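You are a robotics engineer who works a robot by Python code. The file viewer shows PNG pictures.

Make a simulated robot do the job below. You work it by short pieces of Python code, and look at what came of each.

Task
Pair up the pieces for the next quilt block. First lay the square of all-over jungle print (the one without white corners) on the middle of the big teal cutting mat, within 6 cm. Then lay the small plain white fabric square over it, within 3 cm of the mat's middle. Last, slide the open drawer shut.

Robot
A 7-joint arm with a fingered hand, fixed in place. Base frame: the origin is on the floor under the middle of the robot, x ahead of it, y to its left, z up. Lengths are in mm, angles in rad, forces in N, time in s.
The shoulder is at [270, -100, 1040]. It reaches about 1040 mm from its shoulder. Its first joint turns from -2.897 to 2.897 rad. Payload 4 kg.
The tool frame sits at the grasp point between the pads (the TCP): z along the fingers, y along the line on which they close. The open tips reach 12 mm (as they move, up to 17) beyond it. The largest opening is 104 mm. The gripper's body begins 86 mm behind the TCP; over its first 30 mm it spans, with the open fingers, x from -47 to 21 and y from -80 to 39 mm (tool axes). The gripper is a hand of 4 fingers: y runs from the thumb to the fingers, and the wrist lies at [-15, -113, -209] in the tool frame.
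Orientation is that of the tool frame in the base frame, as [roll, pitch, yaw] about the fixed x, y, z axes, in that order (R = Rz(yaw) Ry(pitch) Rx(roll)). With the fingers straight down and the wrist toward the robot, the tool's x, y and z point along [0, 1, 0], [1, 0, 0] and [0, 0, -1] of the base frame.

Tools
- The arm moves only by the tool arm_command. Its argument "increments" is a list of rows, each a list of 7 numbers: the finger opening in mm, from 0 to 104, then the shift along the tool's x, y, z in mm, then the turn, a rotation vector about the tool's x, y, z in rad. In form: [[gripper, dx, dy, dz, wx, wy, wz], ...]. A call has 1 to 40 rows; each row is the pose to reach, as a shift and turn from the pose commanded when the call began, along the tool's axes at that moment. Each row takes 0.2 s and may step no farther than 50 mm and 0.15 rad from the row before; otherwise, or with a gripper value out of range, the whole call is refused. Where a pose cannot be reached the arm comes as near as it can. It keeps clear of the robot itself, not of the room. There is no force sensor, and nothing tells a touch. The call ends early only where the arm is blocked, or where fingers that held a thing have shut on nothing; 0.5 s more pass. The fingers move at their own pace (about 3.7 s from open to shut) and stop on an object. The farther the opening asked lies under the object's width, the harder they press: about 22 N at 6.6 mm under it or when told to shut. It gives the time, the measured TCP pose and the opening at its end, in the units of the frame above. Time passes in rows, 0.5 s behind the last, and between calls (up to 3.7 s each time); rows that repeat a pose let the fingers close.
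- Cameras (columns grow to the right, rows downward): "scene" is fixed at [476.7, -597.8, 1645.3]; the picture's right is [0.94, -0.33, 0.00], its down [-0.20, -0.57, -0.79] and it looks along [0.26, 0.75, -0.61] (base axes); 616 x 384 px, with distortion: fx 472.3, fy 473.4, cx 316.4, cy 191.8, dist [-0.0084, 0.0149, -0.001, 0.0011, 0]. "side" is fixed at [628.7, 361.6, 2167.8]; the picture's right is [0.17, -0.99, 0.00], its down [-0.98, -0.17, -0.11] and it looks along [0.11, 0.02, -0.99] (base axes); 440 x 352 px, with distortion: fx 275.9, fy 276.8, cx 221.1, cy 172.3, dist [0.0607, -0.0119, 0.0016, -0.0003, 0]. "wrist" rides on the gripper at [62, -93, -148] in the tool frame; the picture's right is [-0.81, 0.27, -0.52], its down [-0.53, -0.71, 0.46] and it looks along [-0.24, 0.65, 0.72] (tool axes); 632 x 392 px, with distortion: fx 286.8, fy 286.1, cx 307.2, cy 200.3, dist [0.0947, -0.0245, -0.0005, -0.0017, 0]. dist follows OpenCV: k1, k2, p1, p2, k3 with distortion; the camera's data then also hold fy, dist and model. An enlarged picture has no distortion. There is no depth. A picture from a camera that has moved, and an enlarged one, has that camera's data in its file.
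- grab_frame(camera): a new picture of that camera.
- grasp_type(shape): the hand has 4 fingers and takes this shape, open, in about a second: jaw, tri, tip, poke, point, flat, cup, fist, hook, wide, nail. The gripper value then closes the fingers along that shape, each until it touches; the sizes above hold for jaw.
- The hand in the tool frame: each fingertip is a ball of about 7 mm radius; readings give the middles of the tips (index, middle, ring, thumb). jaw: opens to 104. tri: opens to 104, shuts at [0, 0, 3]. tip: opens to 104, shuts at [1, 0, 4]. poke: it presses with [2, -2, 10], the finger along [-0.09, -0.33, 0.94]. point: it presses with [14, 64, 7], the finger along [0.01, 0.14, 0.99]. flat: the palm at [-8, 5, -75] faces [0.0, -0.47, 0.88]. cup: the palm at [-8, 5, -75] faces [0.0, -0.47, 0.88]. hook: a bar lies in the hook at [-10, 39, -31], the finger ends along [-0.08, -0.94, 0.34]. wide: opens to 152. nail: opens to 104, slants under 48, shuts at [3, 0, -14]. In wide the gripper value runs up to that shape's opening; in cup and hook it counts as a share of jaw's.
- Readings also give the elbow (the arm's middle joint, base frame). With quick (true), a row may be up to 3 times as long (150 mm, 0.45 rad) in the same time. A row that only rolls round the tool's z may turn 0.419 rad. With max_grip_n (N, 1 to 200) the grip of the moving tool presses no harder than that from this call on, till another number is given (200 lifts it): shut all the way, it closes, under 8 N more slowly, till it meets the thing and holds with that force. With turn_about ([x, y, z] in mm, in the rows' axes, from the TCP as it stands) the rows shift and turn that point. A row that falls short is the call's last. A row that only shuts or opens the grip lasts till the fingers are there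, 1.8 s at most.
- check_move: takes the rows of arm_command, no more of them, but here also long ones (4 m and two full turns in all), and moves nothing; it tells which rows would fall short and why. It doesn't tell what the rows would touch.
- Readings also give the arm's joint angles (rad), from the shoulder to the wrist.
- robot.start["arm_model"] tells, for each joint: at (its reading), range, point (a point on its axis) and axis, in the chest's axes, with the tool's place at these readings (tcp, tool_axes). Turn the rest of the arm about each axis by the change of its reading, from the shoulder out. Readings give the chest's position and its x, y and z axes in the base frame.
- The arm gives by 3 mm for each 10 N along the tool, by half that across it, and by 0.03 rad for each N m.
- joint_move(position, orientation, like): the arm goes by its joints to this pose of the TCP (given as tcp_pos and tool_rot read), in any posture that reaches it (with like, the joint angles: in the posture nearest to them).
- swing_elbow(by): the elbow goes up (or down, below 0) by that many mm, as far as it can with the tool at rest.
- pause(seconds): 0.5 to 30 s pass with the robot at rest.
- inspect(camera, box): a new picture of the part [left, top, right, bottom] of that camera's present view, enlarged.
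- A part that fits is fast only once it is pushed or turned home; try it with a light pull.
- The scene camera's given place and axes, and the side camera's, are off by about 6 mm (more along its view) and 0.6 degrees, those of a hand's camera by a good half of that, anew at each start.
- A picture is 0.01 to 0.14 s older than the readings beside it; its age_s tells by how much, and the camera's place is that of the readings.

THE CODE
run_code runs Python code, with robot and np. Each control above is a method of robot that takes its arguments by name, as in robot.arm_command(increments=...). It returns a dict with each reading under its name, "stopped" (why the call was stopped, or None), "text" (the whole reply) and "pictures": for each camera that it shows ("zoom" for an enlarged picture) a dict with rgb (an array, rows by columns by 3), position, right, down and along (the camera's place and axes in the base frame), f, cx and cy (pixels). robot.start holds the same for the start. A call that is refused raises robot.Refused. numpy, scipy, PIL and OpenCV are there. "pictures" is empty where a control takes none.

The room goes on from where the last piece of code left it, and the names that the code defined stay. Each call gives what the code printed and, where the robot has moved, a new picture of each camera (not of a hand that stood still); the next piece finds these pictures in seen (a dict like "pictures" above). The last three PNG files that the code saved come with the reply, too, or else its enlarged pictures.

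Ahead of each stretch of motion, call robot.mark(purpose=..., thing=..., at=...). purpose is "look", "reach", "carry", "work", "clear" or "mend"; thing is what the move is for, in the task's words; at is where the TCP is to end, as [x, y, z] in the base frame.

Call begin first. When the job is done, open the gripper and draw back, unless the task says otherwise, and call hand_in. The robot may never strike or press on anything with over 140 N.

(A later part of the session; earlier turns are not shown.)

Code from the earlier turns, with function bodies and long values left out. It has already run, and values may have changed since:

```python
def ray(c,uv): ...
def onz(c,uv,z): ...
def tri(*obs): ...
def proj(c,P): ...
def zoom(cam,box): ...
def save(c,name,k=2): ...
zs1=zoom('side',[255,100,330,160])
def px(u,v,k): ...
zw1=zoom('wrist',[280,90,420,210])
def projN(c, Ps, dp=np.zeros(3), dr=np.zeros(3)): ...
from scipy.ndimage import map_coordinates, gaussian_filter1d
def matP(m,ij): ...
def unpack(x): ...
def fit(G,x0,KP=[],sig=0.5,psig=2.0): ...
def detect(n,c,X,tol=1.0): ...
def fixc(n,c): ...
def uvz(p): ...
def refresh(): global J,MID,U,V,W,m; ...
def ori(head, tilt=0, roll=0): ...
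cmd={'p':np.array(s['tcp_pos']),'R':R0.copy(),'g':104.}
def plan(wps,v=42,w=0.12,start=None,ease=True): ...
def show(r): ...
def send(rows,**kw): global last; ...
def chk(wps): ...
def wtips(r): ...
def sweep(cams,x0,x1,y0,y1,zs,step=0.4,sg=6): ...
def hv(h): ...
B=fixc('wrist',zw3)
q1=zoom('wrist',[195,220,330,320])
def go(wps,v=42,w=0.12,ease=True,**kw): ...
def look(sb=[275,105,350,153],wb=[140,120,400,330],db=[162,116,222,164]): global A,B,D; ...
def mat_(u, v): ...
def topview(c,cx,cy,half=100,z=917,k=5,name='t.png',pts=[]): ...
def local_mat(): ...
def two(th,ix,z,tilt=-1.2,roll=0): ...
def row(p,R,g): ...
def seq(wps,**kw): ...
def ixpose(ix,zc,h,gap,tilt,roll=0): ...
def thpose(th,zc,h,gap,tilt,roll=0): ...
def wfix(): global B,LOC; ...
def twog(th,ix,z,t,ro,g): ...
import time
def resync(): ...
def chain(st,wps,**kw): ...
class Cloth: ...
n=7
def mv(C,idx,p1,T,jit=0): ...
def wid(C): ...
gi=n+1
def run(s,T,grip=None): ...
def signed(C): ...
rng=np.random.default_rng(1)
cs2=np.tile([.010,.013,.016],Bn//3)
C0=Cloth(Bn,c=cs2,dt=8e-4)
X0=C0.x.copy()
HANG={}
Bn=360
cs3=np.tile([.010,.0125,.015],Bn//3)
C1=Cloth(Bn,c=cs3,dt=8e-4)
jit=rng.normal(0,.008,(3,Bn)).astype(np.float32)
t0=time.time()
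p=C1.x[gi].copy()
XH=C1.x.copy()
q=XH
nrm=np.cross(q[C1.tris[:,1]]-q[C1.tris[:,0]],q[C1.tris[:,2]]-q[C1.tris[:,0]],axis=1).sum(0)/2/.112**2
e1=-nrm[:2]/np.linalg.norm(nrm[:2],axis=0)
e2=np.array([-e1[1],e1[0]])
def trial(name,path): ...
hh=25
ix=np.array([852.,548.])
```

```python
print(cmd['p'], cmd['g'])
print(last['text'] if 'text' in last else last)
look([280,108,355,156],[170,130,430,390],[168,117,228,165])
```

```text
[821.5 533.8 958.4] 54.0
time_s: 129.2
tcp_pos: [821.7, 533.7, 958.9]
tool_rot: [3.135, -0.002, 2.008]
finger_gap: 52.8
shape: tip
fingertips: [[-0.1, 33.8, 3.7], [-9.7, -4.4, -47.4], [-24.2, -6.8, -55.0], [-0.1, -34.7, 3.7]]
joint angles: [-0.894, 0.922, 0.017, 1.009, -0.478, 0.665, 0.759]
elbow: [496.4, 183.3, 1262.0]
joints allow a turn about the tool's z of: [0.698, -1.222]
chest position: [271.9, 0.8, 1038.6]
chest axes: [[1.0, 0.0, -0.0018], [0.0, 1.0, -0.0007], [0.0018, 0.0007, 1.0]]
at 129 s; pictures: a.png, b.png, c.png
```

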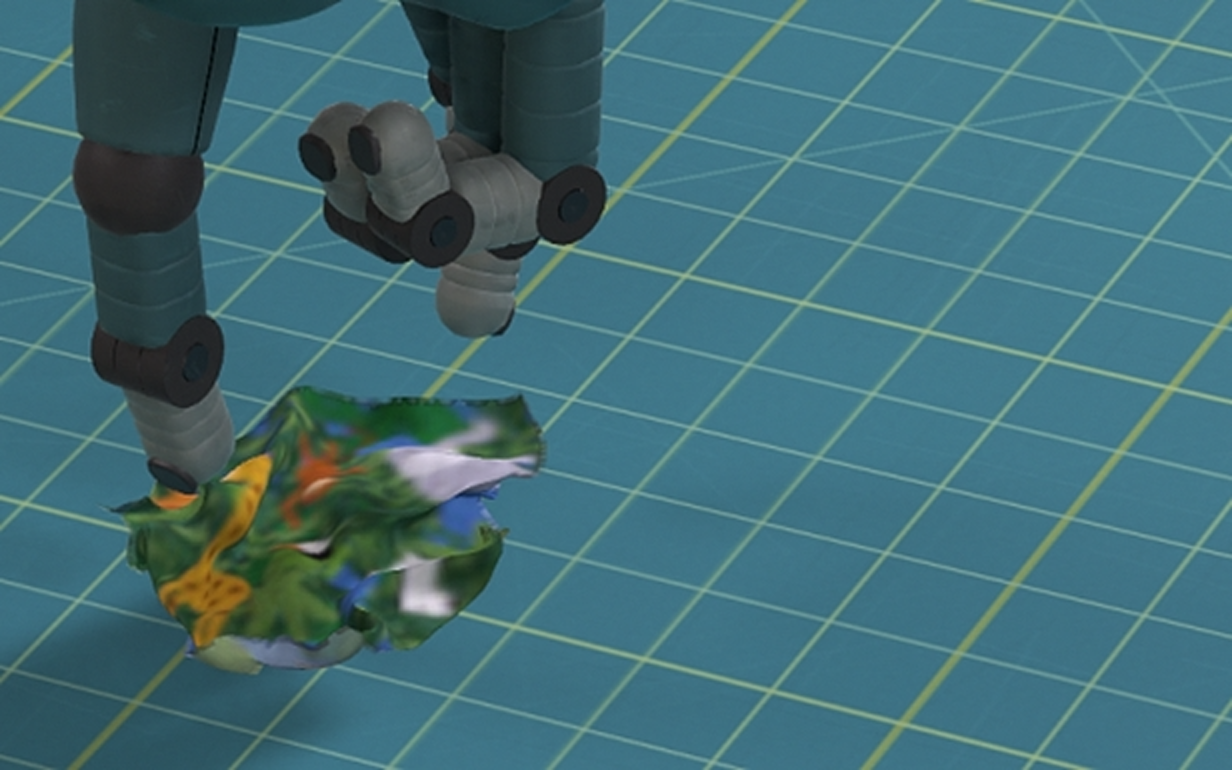

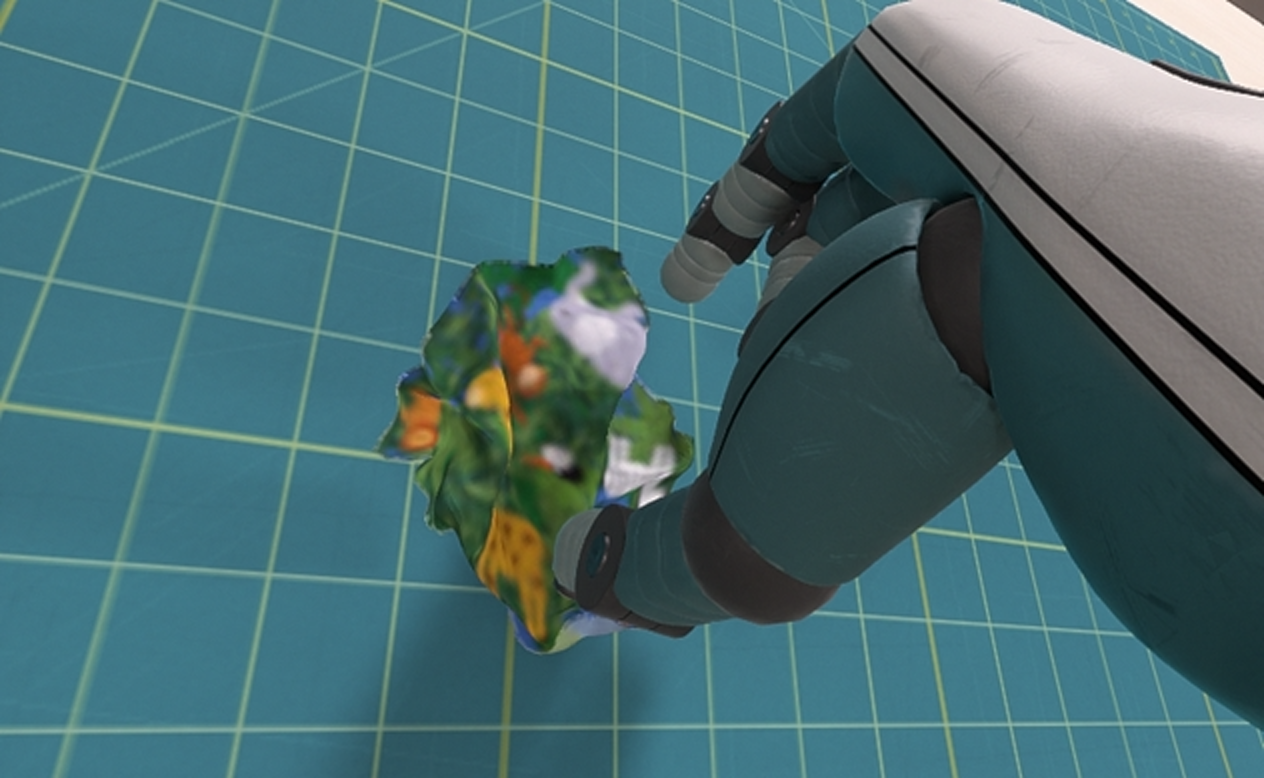

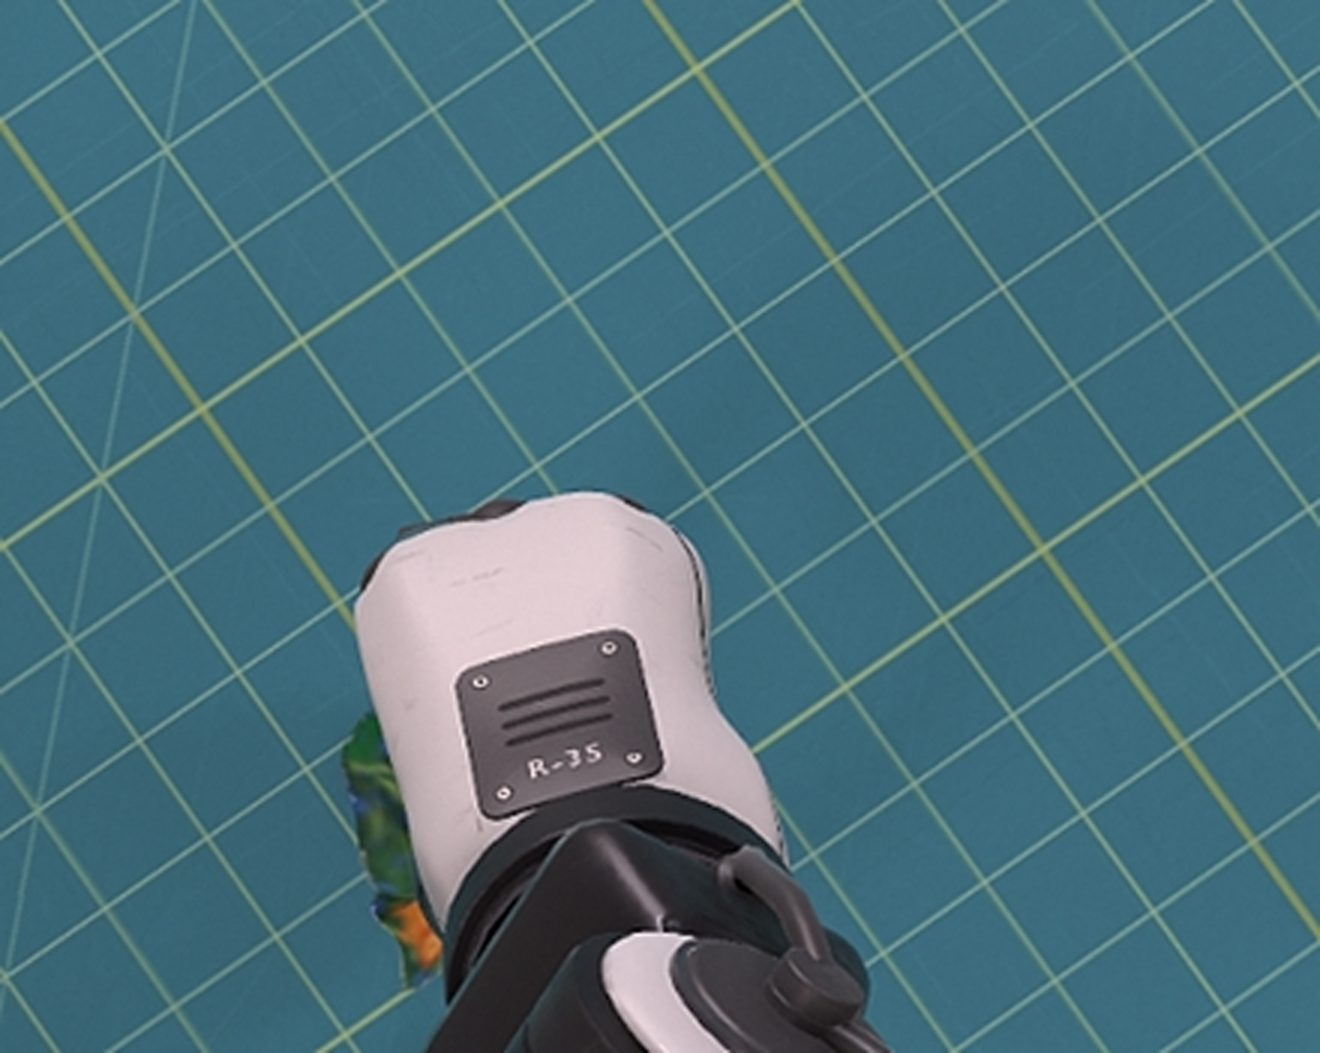

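```python
ix=[855,552];hh=25
tl=lambda g: float(np.interp(g,[54,68,85,103],[-0.17,-0.37,-0.87,-1.27]))
wps=[ixpose([853.5,550],948,hh,54,0),ixpose(ix,938,hh,54,tl(54)),ixpose(ix,930,hh,54,tl(54)),ixpose(ix,925,hh,54,tl(54)),ixpose(ix,921.5,hh,54,tl(54)),ixpose(ix,919,hh,54,tl(54))]
for g in np.arange(57.5,83,3.5): wps.append(ixpose(ix,919,hh,g,tl(g)))
robot.mark(purpose='mend',thing='jungle print square',at=[float(x) for x in wps[-1][0]])
r=seq(wps)
print(wtips(r)[[0,3]])
look([270,108,345,156],[170,130,430,390],[168,117,228,165])
```

```text
t 132.5 stopped None tcp [812.8, 533.6, 926.6] err [1.  1.7 3.4] roterr mrad [-8.   6.  -0.9] gap 86.8
 tips [[0.3, 50.7, 3.8], [-9.7, -4.4, -47.4], [-24.2, -6.8, -55.0], [0.5, -53.2, 2.3]] 
 world [[858.6, 555.4, 922.5], [764.4, 511.5, 924.6]] q [-0.894, 0.935, 0.028, 1.068, -0.522, 0.611, 0.819] elbow [496.9, 183.7, 1261.3]
[[858.6 555.4 922.5]
 [764.4 511.5 924.6]]
at 132 s; pictures: scene, wrist, side, a.png, b.png, c.png
```

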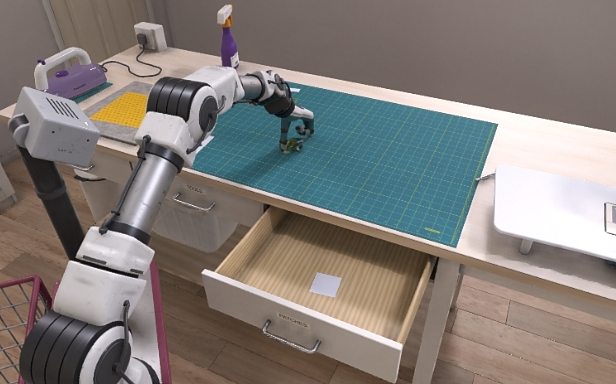

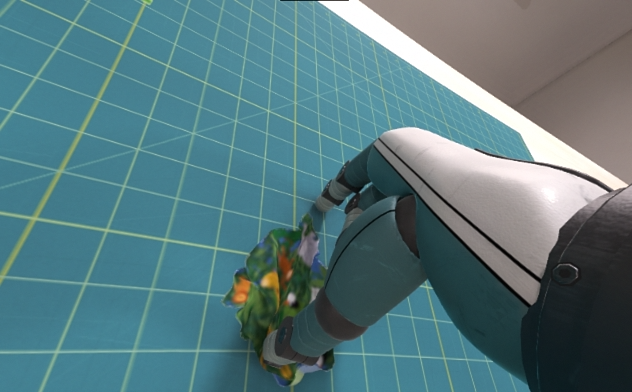

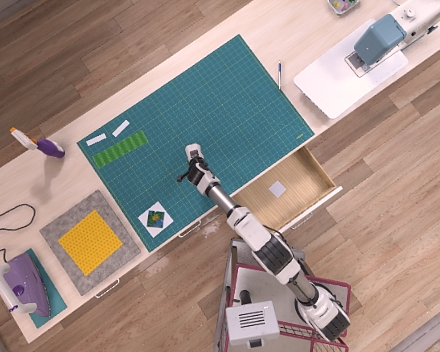

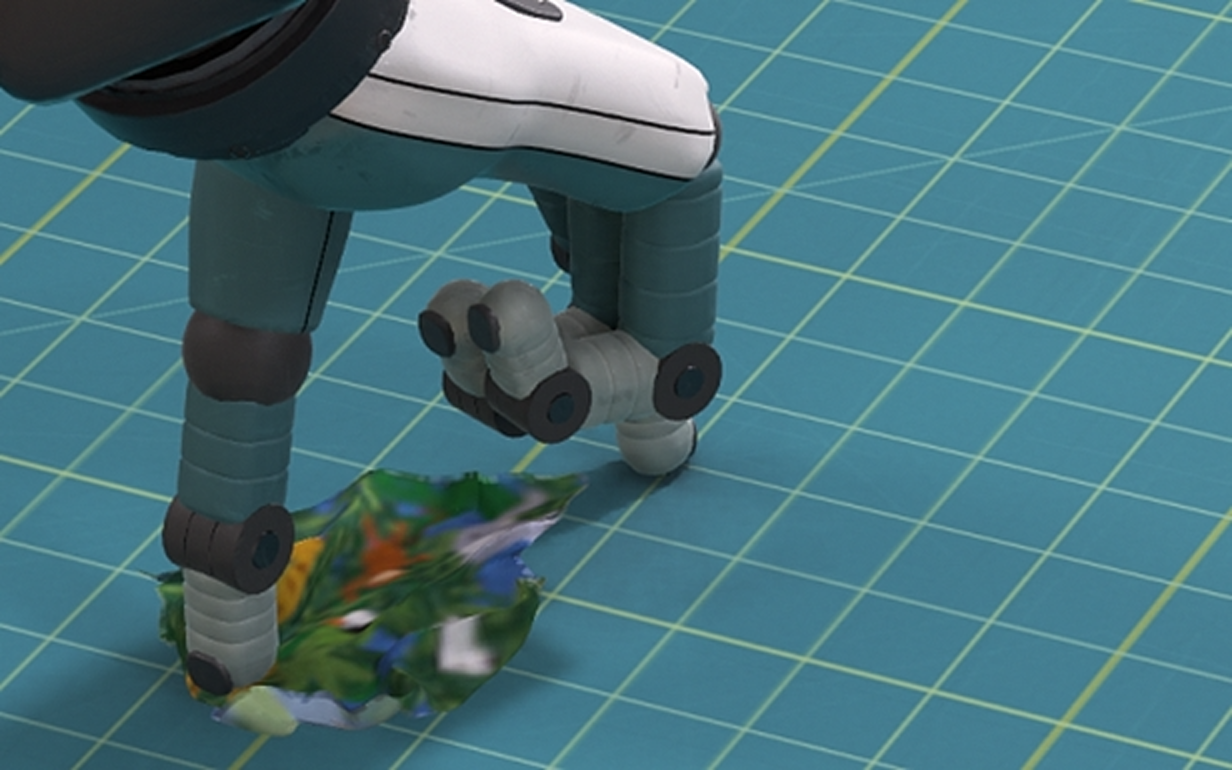

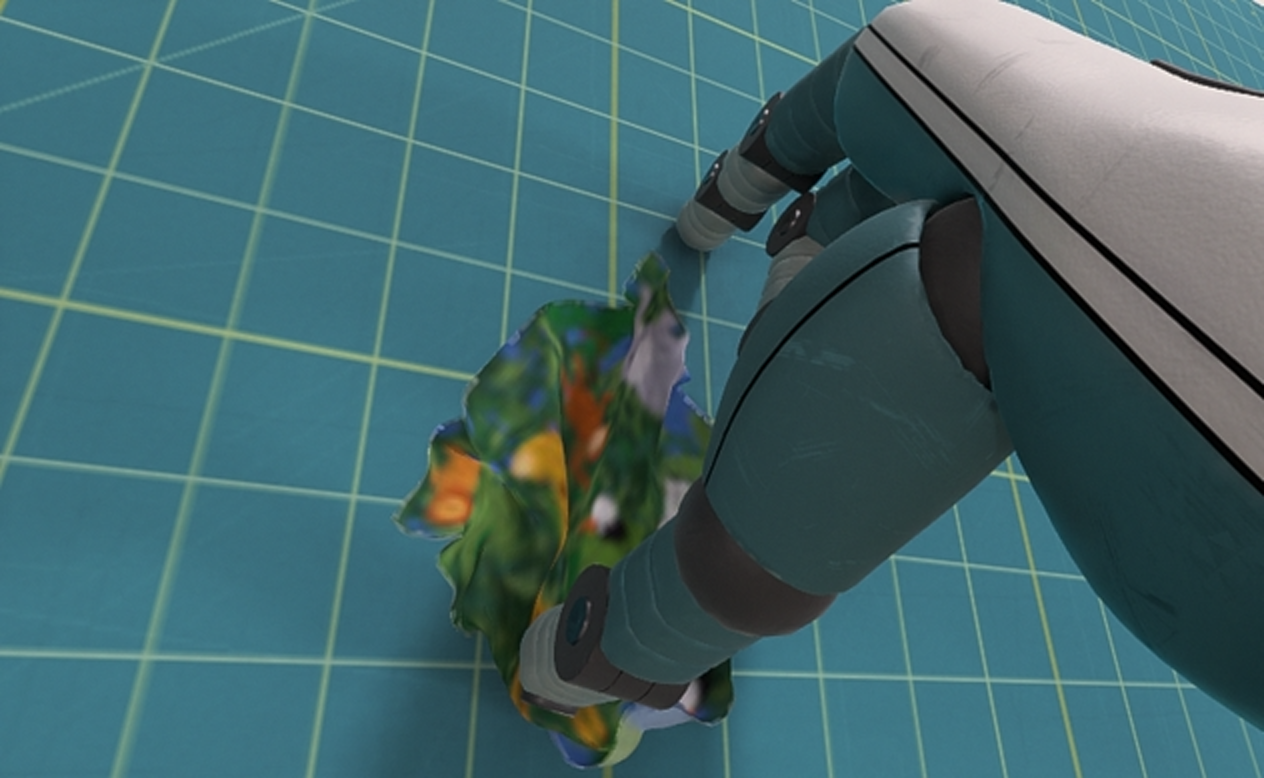

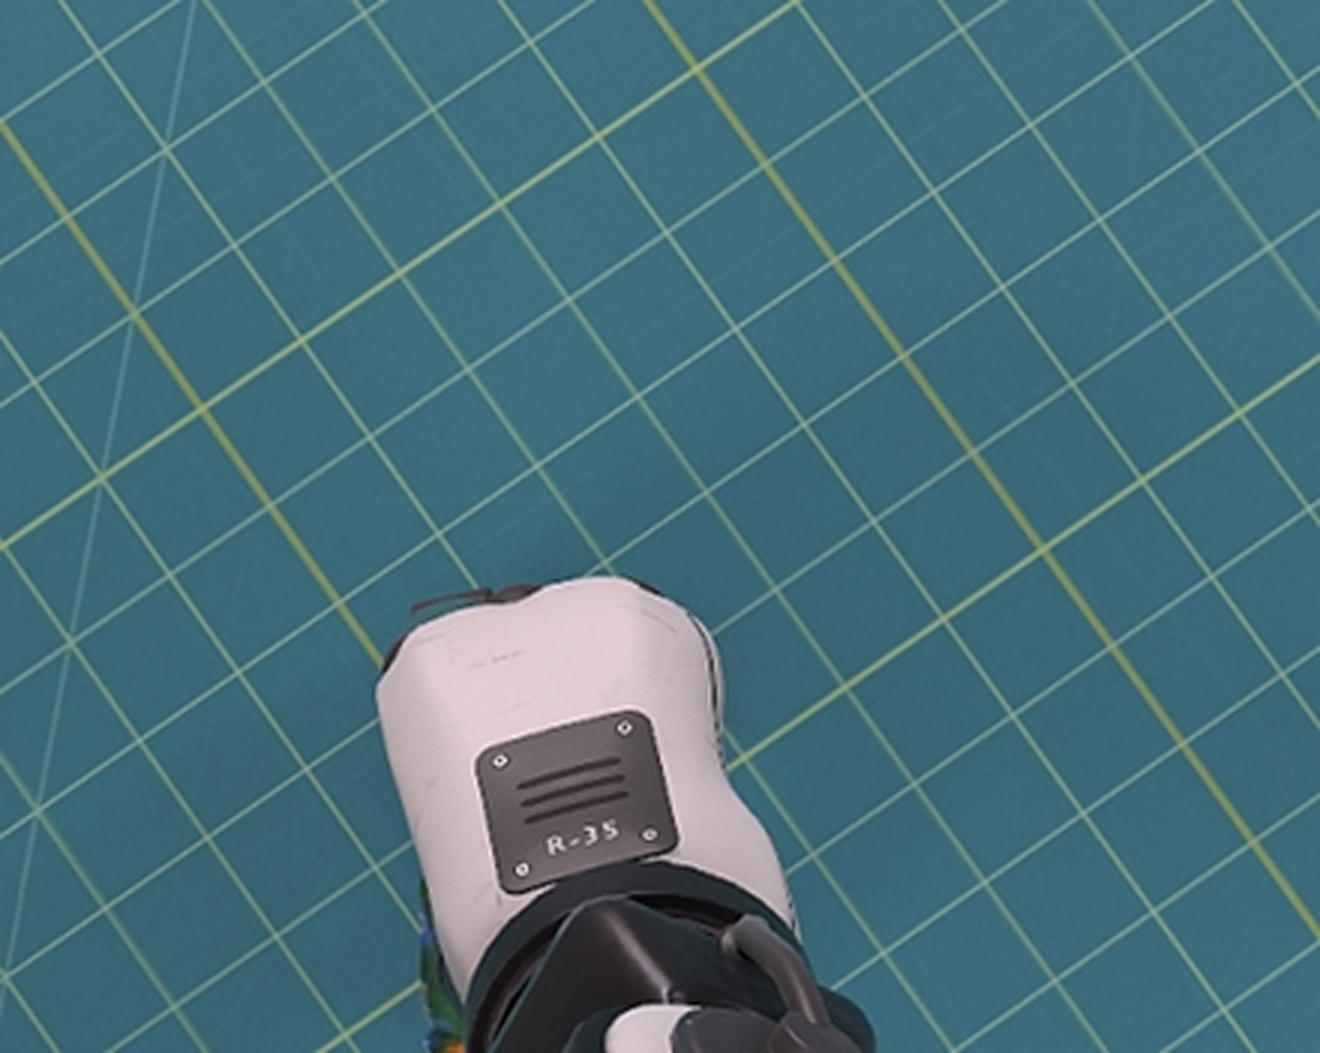

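```python
import os
print(os.getcwd(),sorted(os.listdir('.')))
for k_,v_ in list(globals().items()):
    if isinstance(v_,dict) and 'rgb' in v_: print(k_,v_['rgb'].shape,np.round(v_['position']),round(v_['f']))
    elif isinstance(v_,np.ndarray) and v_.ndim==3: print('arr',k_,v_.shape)
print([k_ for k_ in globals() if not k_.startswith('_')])
s1=zoom('scene',[275,130,312,156]);save(s1,'a.png',2)
s2=zoom('wrist',[215,205,355,392]);save(s2,'b.png',2)
```

```text
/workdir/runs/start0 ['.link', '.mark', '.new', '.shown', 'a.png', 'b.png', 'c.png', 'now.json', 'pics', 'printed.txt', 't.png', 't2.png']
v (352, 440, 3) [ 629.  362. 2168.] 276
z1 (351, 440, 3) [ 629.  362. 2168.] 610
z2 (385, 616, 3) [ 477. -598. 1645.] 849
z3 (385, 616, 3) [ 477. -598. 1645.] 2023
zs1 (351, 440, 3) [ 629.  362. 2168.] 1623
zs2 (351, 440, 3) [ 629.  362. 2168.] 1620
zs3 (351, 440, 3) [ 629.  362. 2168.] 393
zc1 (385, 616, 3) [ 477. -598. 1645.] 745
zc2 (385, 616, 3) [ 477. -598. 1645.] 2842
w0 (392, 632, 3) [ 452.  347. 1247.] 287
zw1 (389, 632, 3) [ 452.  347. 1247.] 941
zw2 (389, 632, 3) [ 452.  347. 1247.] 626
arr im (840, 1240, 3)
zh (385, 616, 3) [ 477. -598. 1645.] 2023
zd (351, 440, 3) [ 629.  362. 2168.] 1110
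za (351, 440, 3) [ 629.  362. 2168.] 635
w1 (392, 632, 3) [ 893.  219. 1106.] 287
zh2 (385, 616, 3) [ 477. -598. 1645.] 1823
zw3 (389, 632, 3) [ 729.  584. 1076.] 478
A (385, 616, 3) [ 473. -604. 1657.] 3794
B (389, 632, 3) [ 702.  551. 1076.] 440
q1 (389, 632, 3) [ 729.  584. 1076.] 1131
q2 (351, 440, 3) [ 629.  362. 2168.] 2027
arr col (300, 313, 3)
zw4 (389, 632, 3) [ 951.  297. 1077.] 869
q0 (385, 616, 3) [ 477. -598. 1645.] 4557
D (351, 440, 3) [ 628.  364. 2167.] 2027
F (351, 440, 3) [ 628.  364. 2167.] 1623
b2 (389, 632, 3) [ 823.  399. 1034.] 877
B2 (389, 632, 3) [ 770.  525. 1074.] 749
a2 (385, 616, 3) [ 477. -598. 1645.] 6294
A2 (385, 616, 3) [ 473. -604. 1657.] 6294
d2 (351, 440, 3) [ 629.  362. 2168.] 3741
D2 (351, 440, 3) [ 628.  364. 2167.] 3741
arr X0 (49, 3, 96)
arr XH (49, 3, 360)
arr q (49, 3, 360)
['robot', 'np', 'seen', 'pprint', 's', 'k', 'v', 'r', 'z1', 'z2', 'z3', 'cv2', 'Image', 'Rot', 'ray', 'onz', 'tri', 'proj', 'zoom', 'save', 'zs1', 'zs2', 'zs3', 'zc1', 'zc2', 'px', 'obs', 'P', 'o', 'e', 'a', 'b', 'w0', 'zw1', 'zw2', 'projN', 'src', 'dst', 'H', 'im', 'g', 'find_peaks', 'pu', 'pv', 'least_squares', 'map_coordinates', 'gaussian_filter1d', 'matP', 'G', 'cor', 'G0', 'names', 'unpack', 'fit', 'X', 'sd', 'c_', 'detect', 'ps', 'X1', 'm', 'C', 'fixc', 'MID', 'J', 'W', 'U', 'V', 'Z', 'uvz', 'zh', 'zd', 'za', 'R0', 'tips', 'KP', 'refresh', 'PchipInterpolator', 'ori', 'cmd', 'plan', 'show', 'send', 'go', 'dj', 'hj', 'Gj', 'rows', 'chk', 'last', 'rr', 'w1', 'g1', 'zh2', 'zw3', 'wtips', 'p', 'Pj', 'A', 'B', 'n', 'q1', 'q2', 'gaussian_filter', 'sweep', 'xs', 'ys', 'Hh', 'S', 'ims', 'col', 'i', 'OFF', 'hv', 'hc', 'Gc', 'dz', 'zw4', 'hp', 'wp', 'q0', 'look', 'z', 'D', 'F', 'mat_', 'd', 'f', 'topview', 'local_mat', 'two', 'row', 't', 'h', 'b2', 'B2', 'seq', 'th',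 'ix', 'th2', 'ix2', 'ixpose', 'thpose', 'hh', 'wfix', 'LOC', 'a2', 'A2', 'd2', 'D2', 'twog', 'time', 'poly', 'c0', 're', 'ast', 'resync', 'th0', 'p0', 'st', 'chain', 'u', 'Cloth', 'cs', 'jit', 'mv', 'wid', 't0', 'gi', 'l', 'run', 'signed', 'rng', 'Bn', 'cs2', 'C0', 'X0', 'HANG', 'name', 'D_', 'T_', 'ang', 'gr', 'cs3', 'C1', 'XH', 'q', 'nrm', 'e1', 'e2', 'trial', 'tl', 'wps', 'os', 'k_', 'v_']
at 132 s; pictures: a.png, b.png
```

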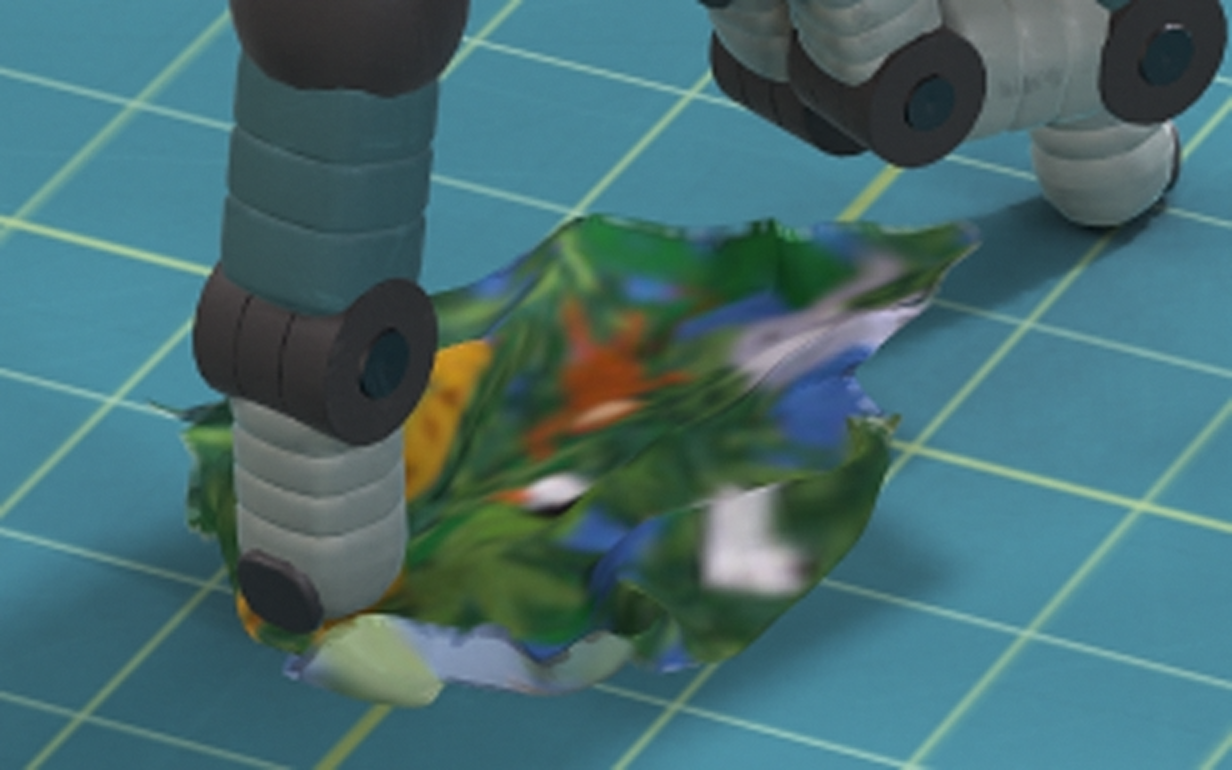

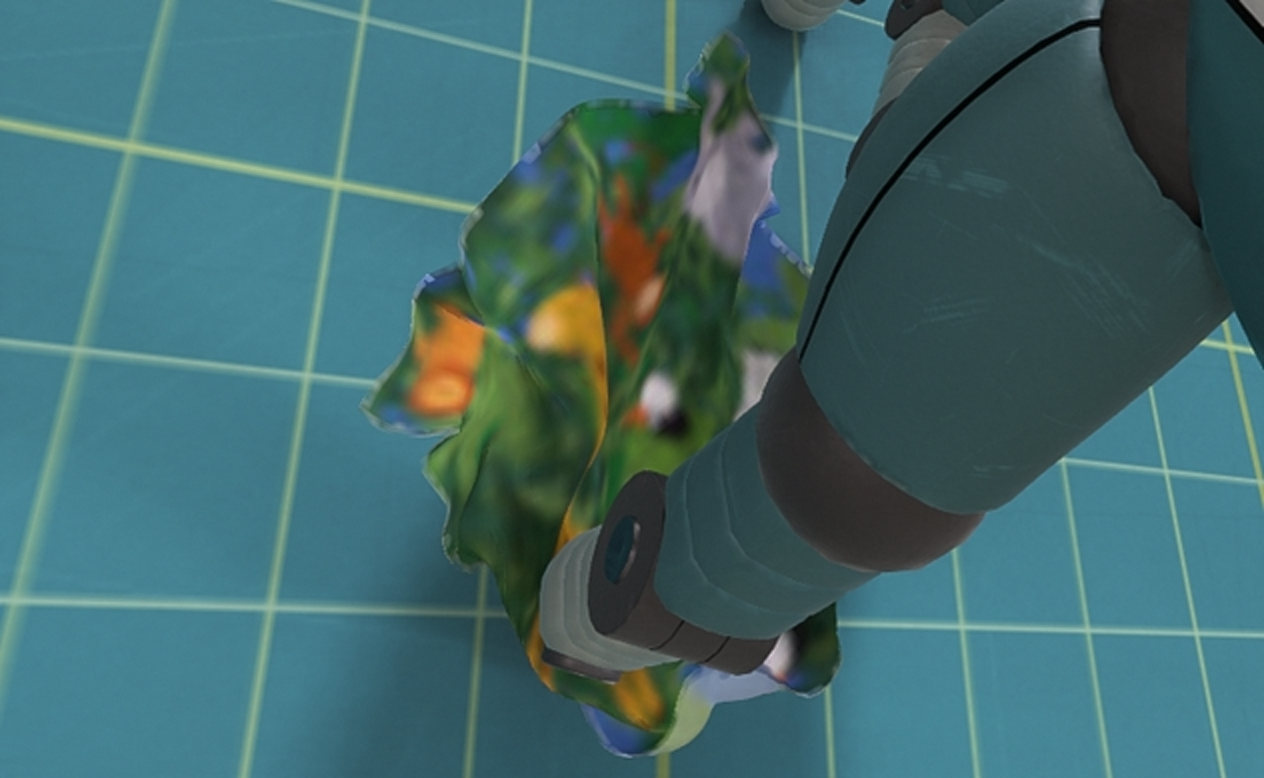

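```python
save(zw1,'a.png',2);save(q1,'b.png',2);save(zs1,'c.png',2)
```

```text
at 132 s; pictures: a.png, b.png, c.png
```

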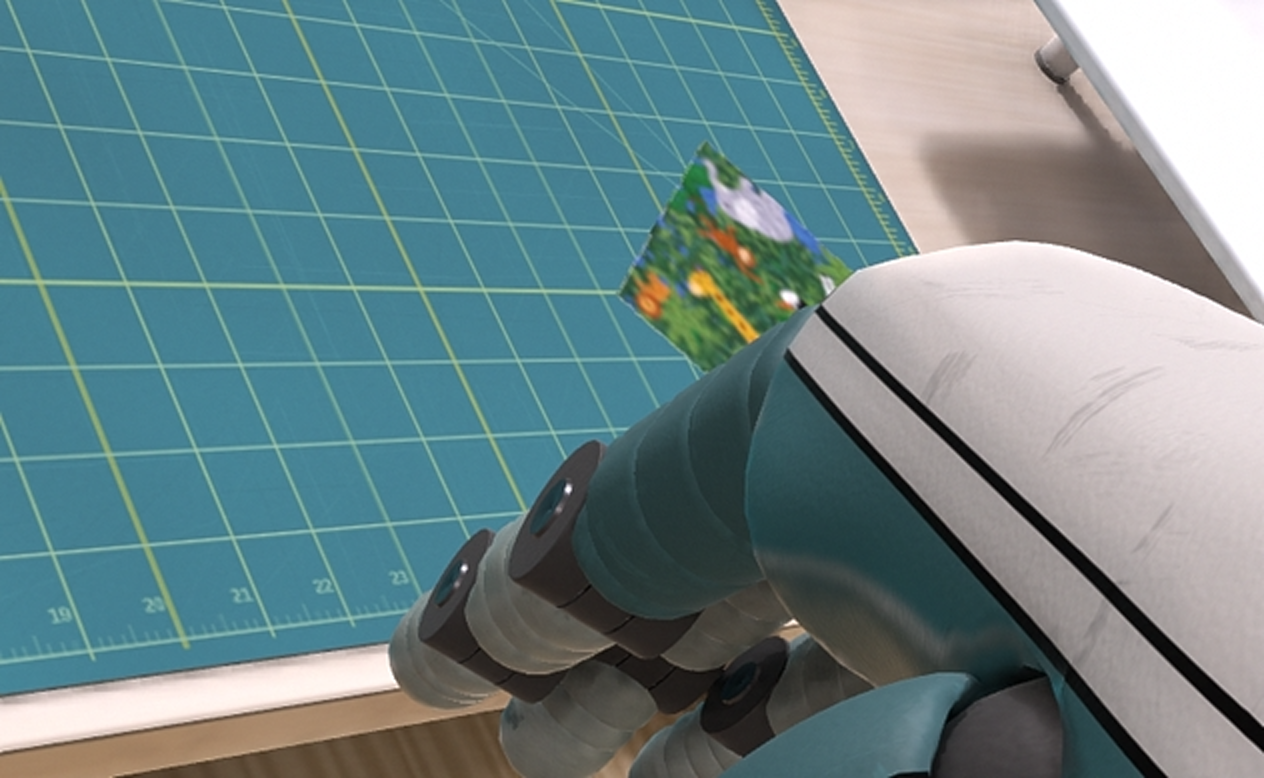

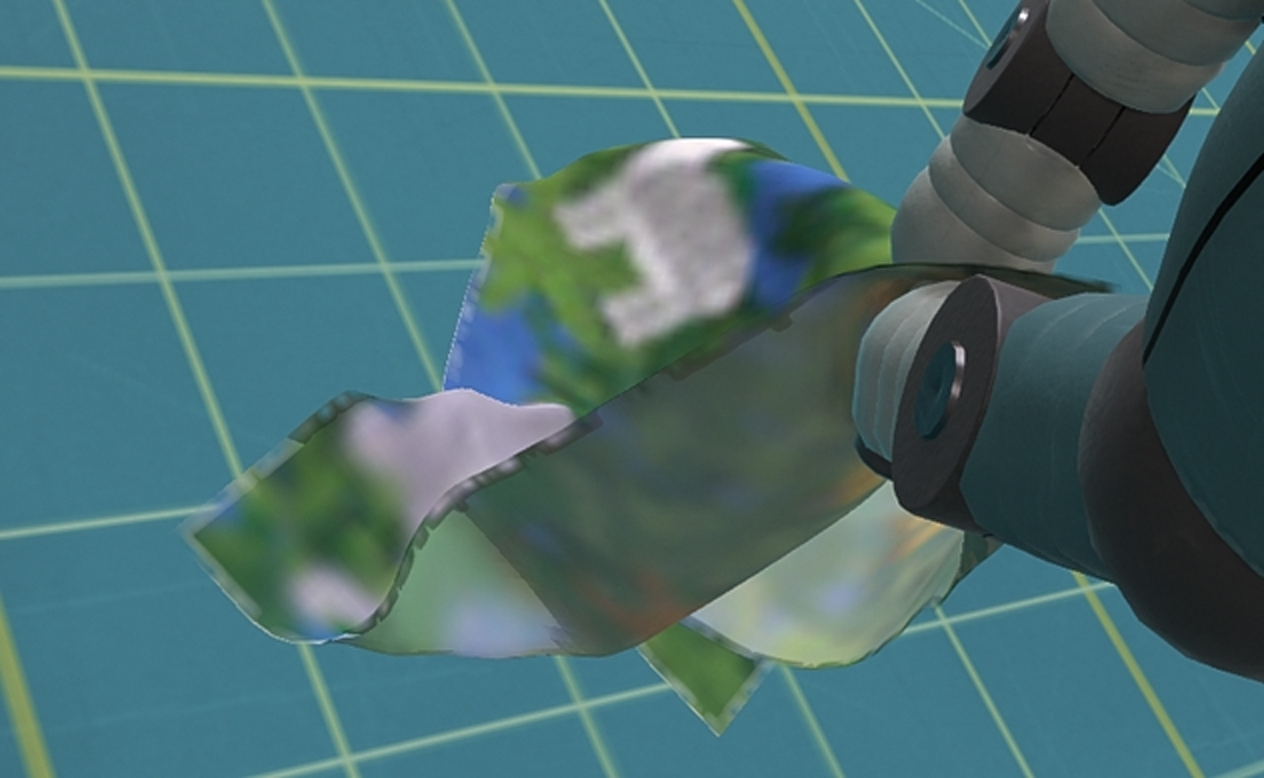

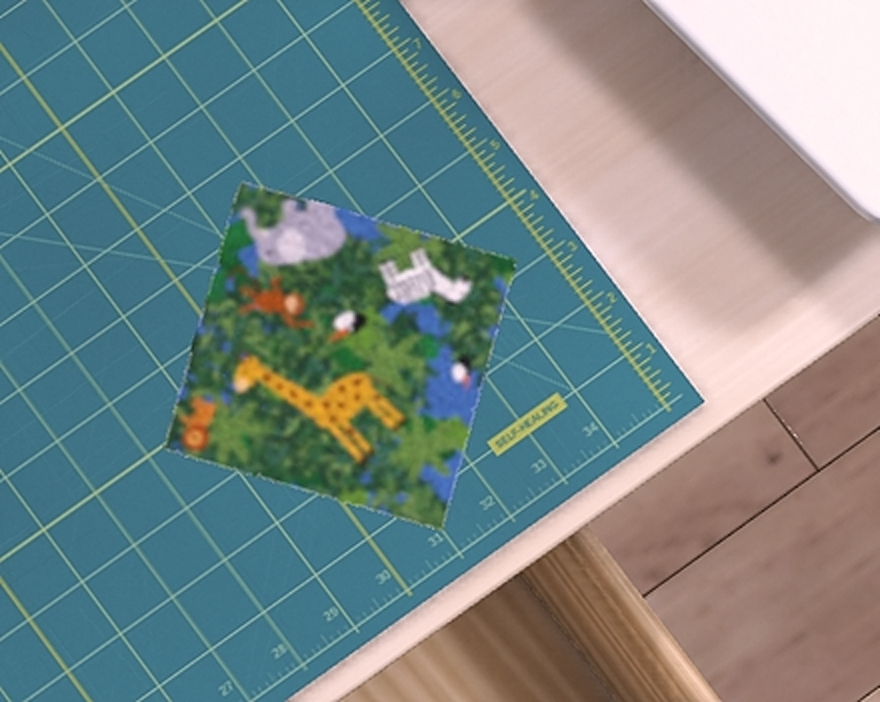

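```python
S1=fixc('scene',s1);S2=fixc('wrist',s2)
try:
    wfix();S2=dict(S2);S2['position']=S2['position']-LOC
except Exception as e: print(e)
for nm,pa,pb in [('j2',(978,235),(727,35)),('toucan',(555,490),(658,392)),('monkeyface',(605,413),(648,297)),('ridge',(588,218),(578,105)),('j1',(152,405),(364,406)),('girhead',(487,343),(592,285)),('curl',(435,700),(665,748))]:
    print(nm,tri((S1,px(*pa,2)),(S2,px(*pb,2))))
print('lion',onz(S2,px(445,365,2),920),'zebra',onz(S1,px(750,540,2),924),onz(S1,px(750,490,2),930),'edge',onz(S1,px(830,580,2),918),onz(S1,px(720,660,2),918),onz(S1,px(895,425,2),925))
for hd in [90,100,110,120,127]:
    print(hd)
    for c_ in [(785,522),(775,530)]:
        rws=plan([(cmd['p']+[0,0,30],cmd['R'],82),(np.r_[c_,955],ori(hd),50),(np.r_[c_,923],ori(hd),50)])
        print('  ',c_,robot.check_move(increments=rws)['text'][:260])
```

```text
mat as the wrist sees it, offset [-0.5  1.2  0.2]
j2 (array([846.2, 553.5, 914.3]), [0.2, 0.2])
toucan (array([791.2, 519. , 917. ]), [0.2, 0.2])
monkeyface (array([799.5, 529.9, 917.4]), [0.1, 0.1])
ridge (array([806.9, 558.5, 922.1]), [0.0, 0.0])
j1 (array([757.1, 544.1, 919.2]), [0.1, 0.1])
girhead (array([789.8, 537.1, 923.5]), [0.0, 0.0])
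curl (array([765.9, 486.6, 916.2]), [3.1, 3.1])
lion [767.9 541.6 920. ] zebra [802.9 493.1 924. ] [803.  492.6 930. ] edge [810.7 492.5 918. ] [796.4 482.7 918. ] [822.2 506.4 925. ]
90
   (785, 522) every row is in reach
fingertips at the last pose, as now bent (base frame): [[785.0, 573.0, 919.0], [794.0, 518.0, 970.0], [810.0, 515.0, 978.0], [785.0, 469.0, 921.0]]
   (775, 530) every row is in reach
fingertips at the last pose, as now bent (base frame): [[775.0, 581.0, 919.0], [784.0, 526.0, 970.0], [800.0, 523.0, 978.0], [775.0, 477.0, 921.0]]
100
   (785, 522) every row is in reach
fingertips at the last pose, as now bent (base frame): [[776.0, 572.0, 919.0], [794.0, 519.0, 970.0], [810.0, 519.0, 978.0], [794.0, 470.0, 921.0]]
   (775, 530) every row is in reach
fingertips at the last pose, as now bent (base frame): [[766.0, 580.0, 919.0], [784.0, 527.0, 970.0], [801.0, 527.0, 978.0], [784.0, 478.0, 921.0]]
110
   (785, 522) every row is in reach
fingertips at the last pose, as now bent (base frame): [[767.0, 570.0, 919.0], [794.0, 521.0, 970.0], [811.0, 524.0, 978.0], [803.0, 472.0, 921.0]]
   (775, 530) every row is in reach
fingertips at the last pose, as now bent (base frame): [[757.0, 578.0, 919.0], [785.0, 529.0, 970.0], [801.0, 532.0, 978.0], [793.0, 480.0, 921.0]]
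120
   (785, 522) every row is in reach
fingertips at the last pose, as now bent (base frame): [[759.0, 566.0, 919.0], [794.0, 523.0, 970.0], [810.0, 528.0, 978.0], [811.0, 476.0, 921.0]]
   (775, 530) every row is in reach
fingertips at the last pose, as now bent (base frame): [[749.0, 574.0, 919.0], [784.0, 531.0, 970.0], [800.0, 536.0, 978.0], [801.0, 484.0, 921.0]]
127
   (785, 522) would fall short: row 20, 21, 22, 23 (row 20: the arm is stretched; short by 2.0 mm and 0.052 rad; no clear posture reaches the last pose from here; it does with the tool turned by [0.524, -0.07, 0.0] rad about the base axes)
fingertips at the last pose, as no
   (775, 530) would fall short: row 21, 22 (row 21: the arm is stretched; short by 1.0 mm and 0.052 rad; no clear posture reaches the last pose from here; it does with the tool turned by [0.524, -0.07, 0.0] rad about the base axes)
fingertips at the last pose, as now bent (
at 132 s; pictures: scene, wrist, side
```

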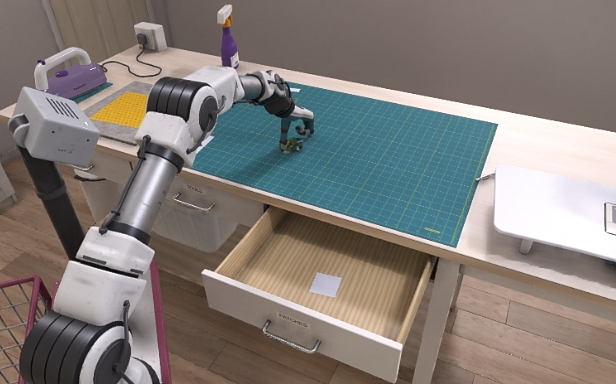

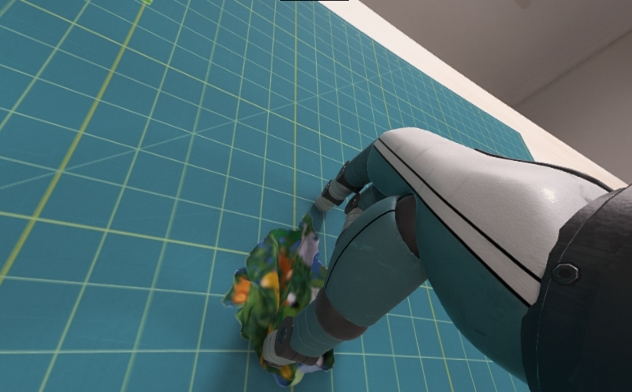

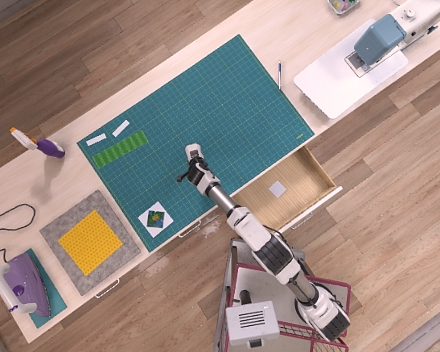

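```python
tgt=np.array([786,518,950.])
robot.mark(purpose='mend',thing='jungle print square',at=[786,518,950])
r=go([(cmd['p']+[0,0,20],cmd['R'],82),(cmd['p']+[-3,-2,34],ori(33,-0.5),76),(np.array([795,523,960.]),ori(85,-0.3),46),(tgt,ori(119,-0.3),46)],v=16,w=0.135)
look([270,112,335,160],[170,130,430,390],[168,125,228,173])
```

```text
t 136.1 stopped None tcp [786.3, 519.4, 949.4] err [ 0.3  1.4 -0.6] roterr mrad [0.4 2.  0.5] gap 46.7
 tips [[0.0, 30.2, 4.5], [-9.7, -4.4, -47.4], [-24.2, -6.8, -55.0], [-0.4, -31.2, 2.7]] 
 world [[771.7, 545.8, 944.7], [801.8, 492.3, 946.9]] q [-0.525, 1.281, 1.016, 0.524, -0.361, 1.3, -1.199] elbow [611.2, 136.1, 1140.9]
at 136 s; pictures: scene, wrist, side, a.png, b.png, c.png
```

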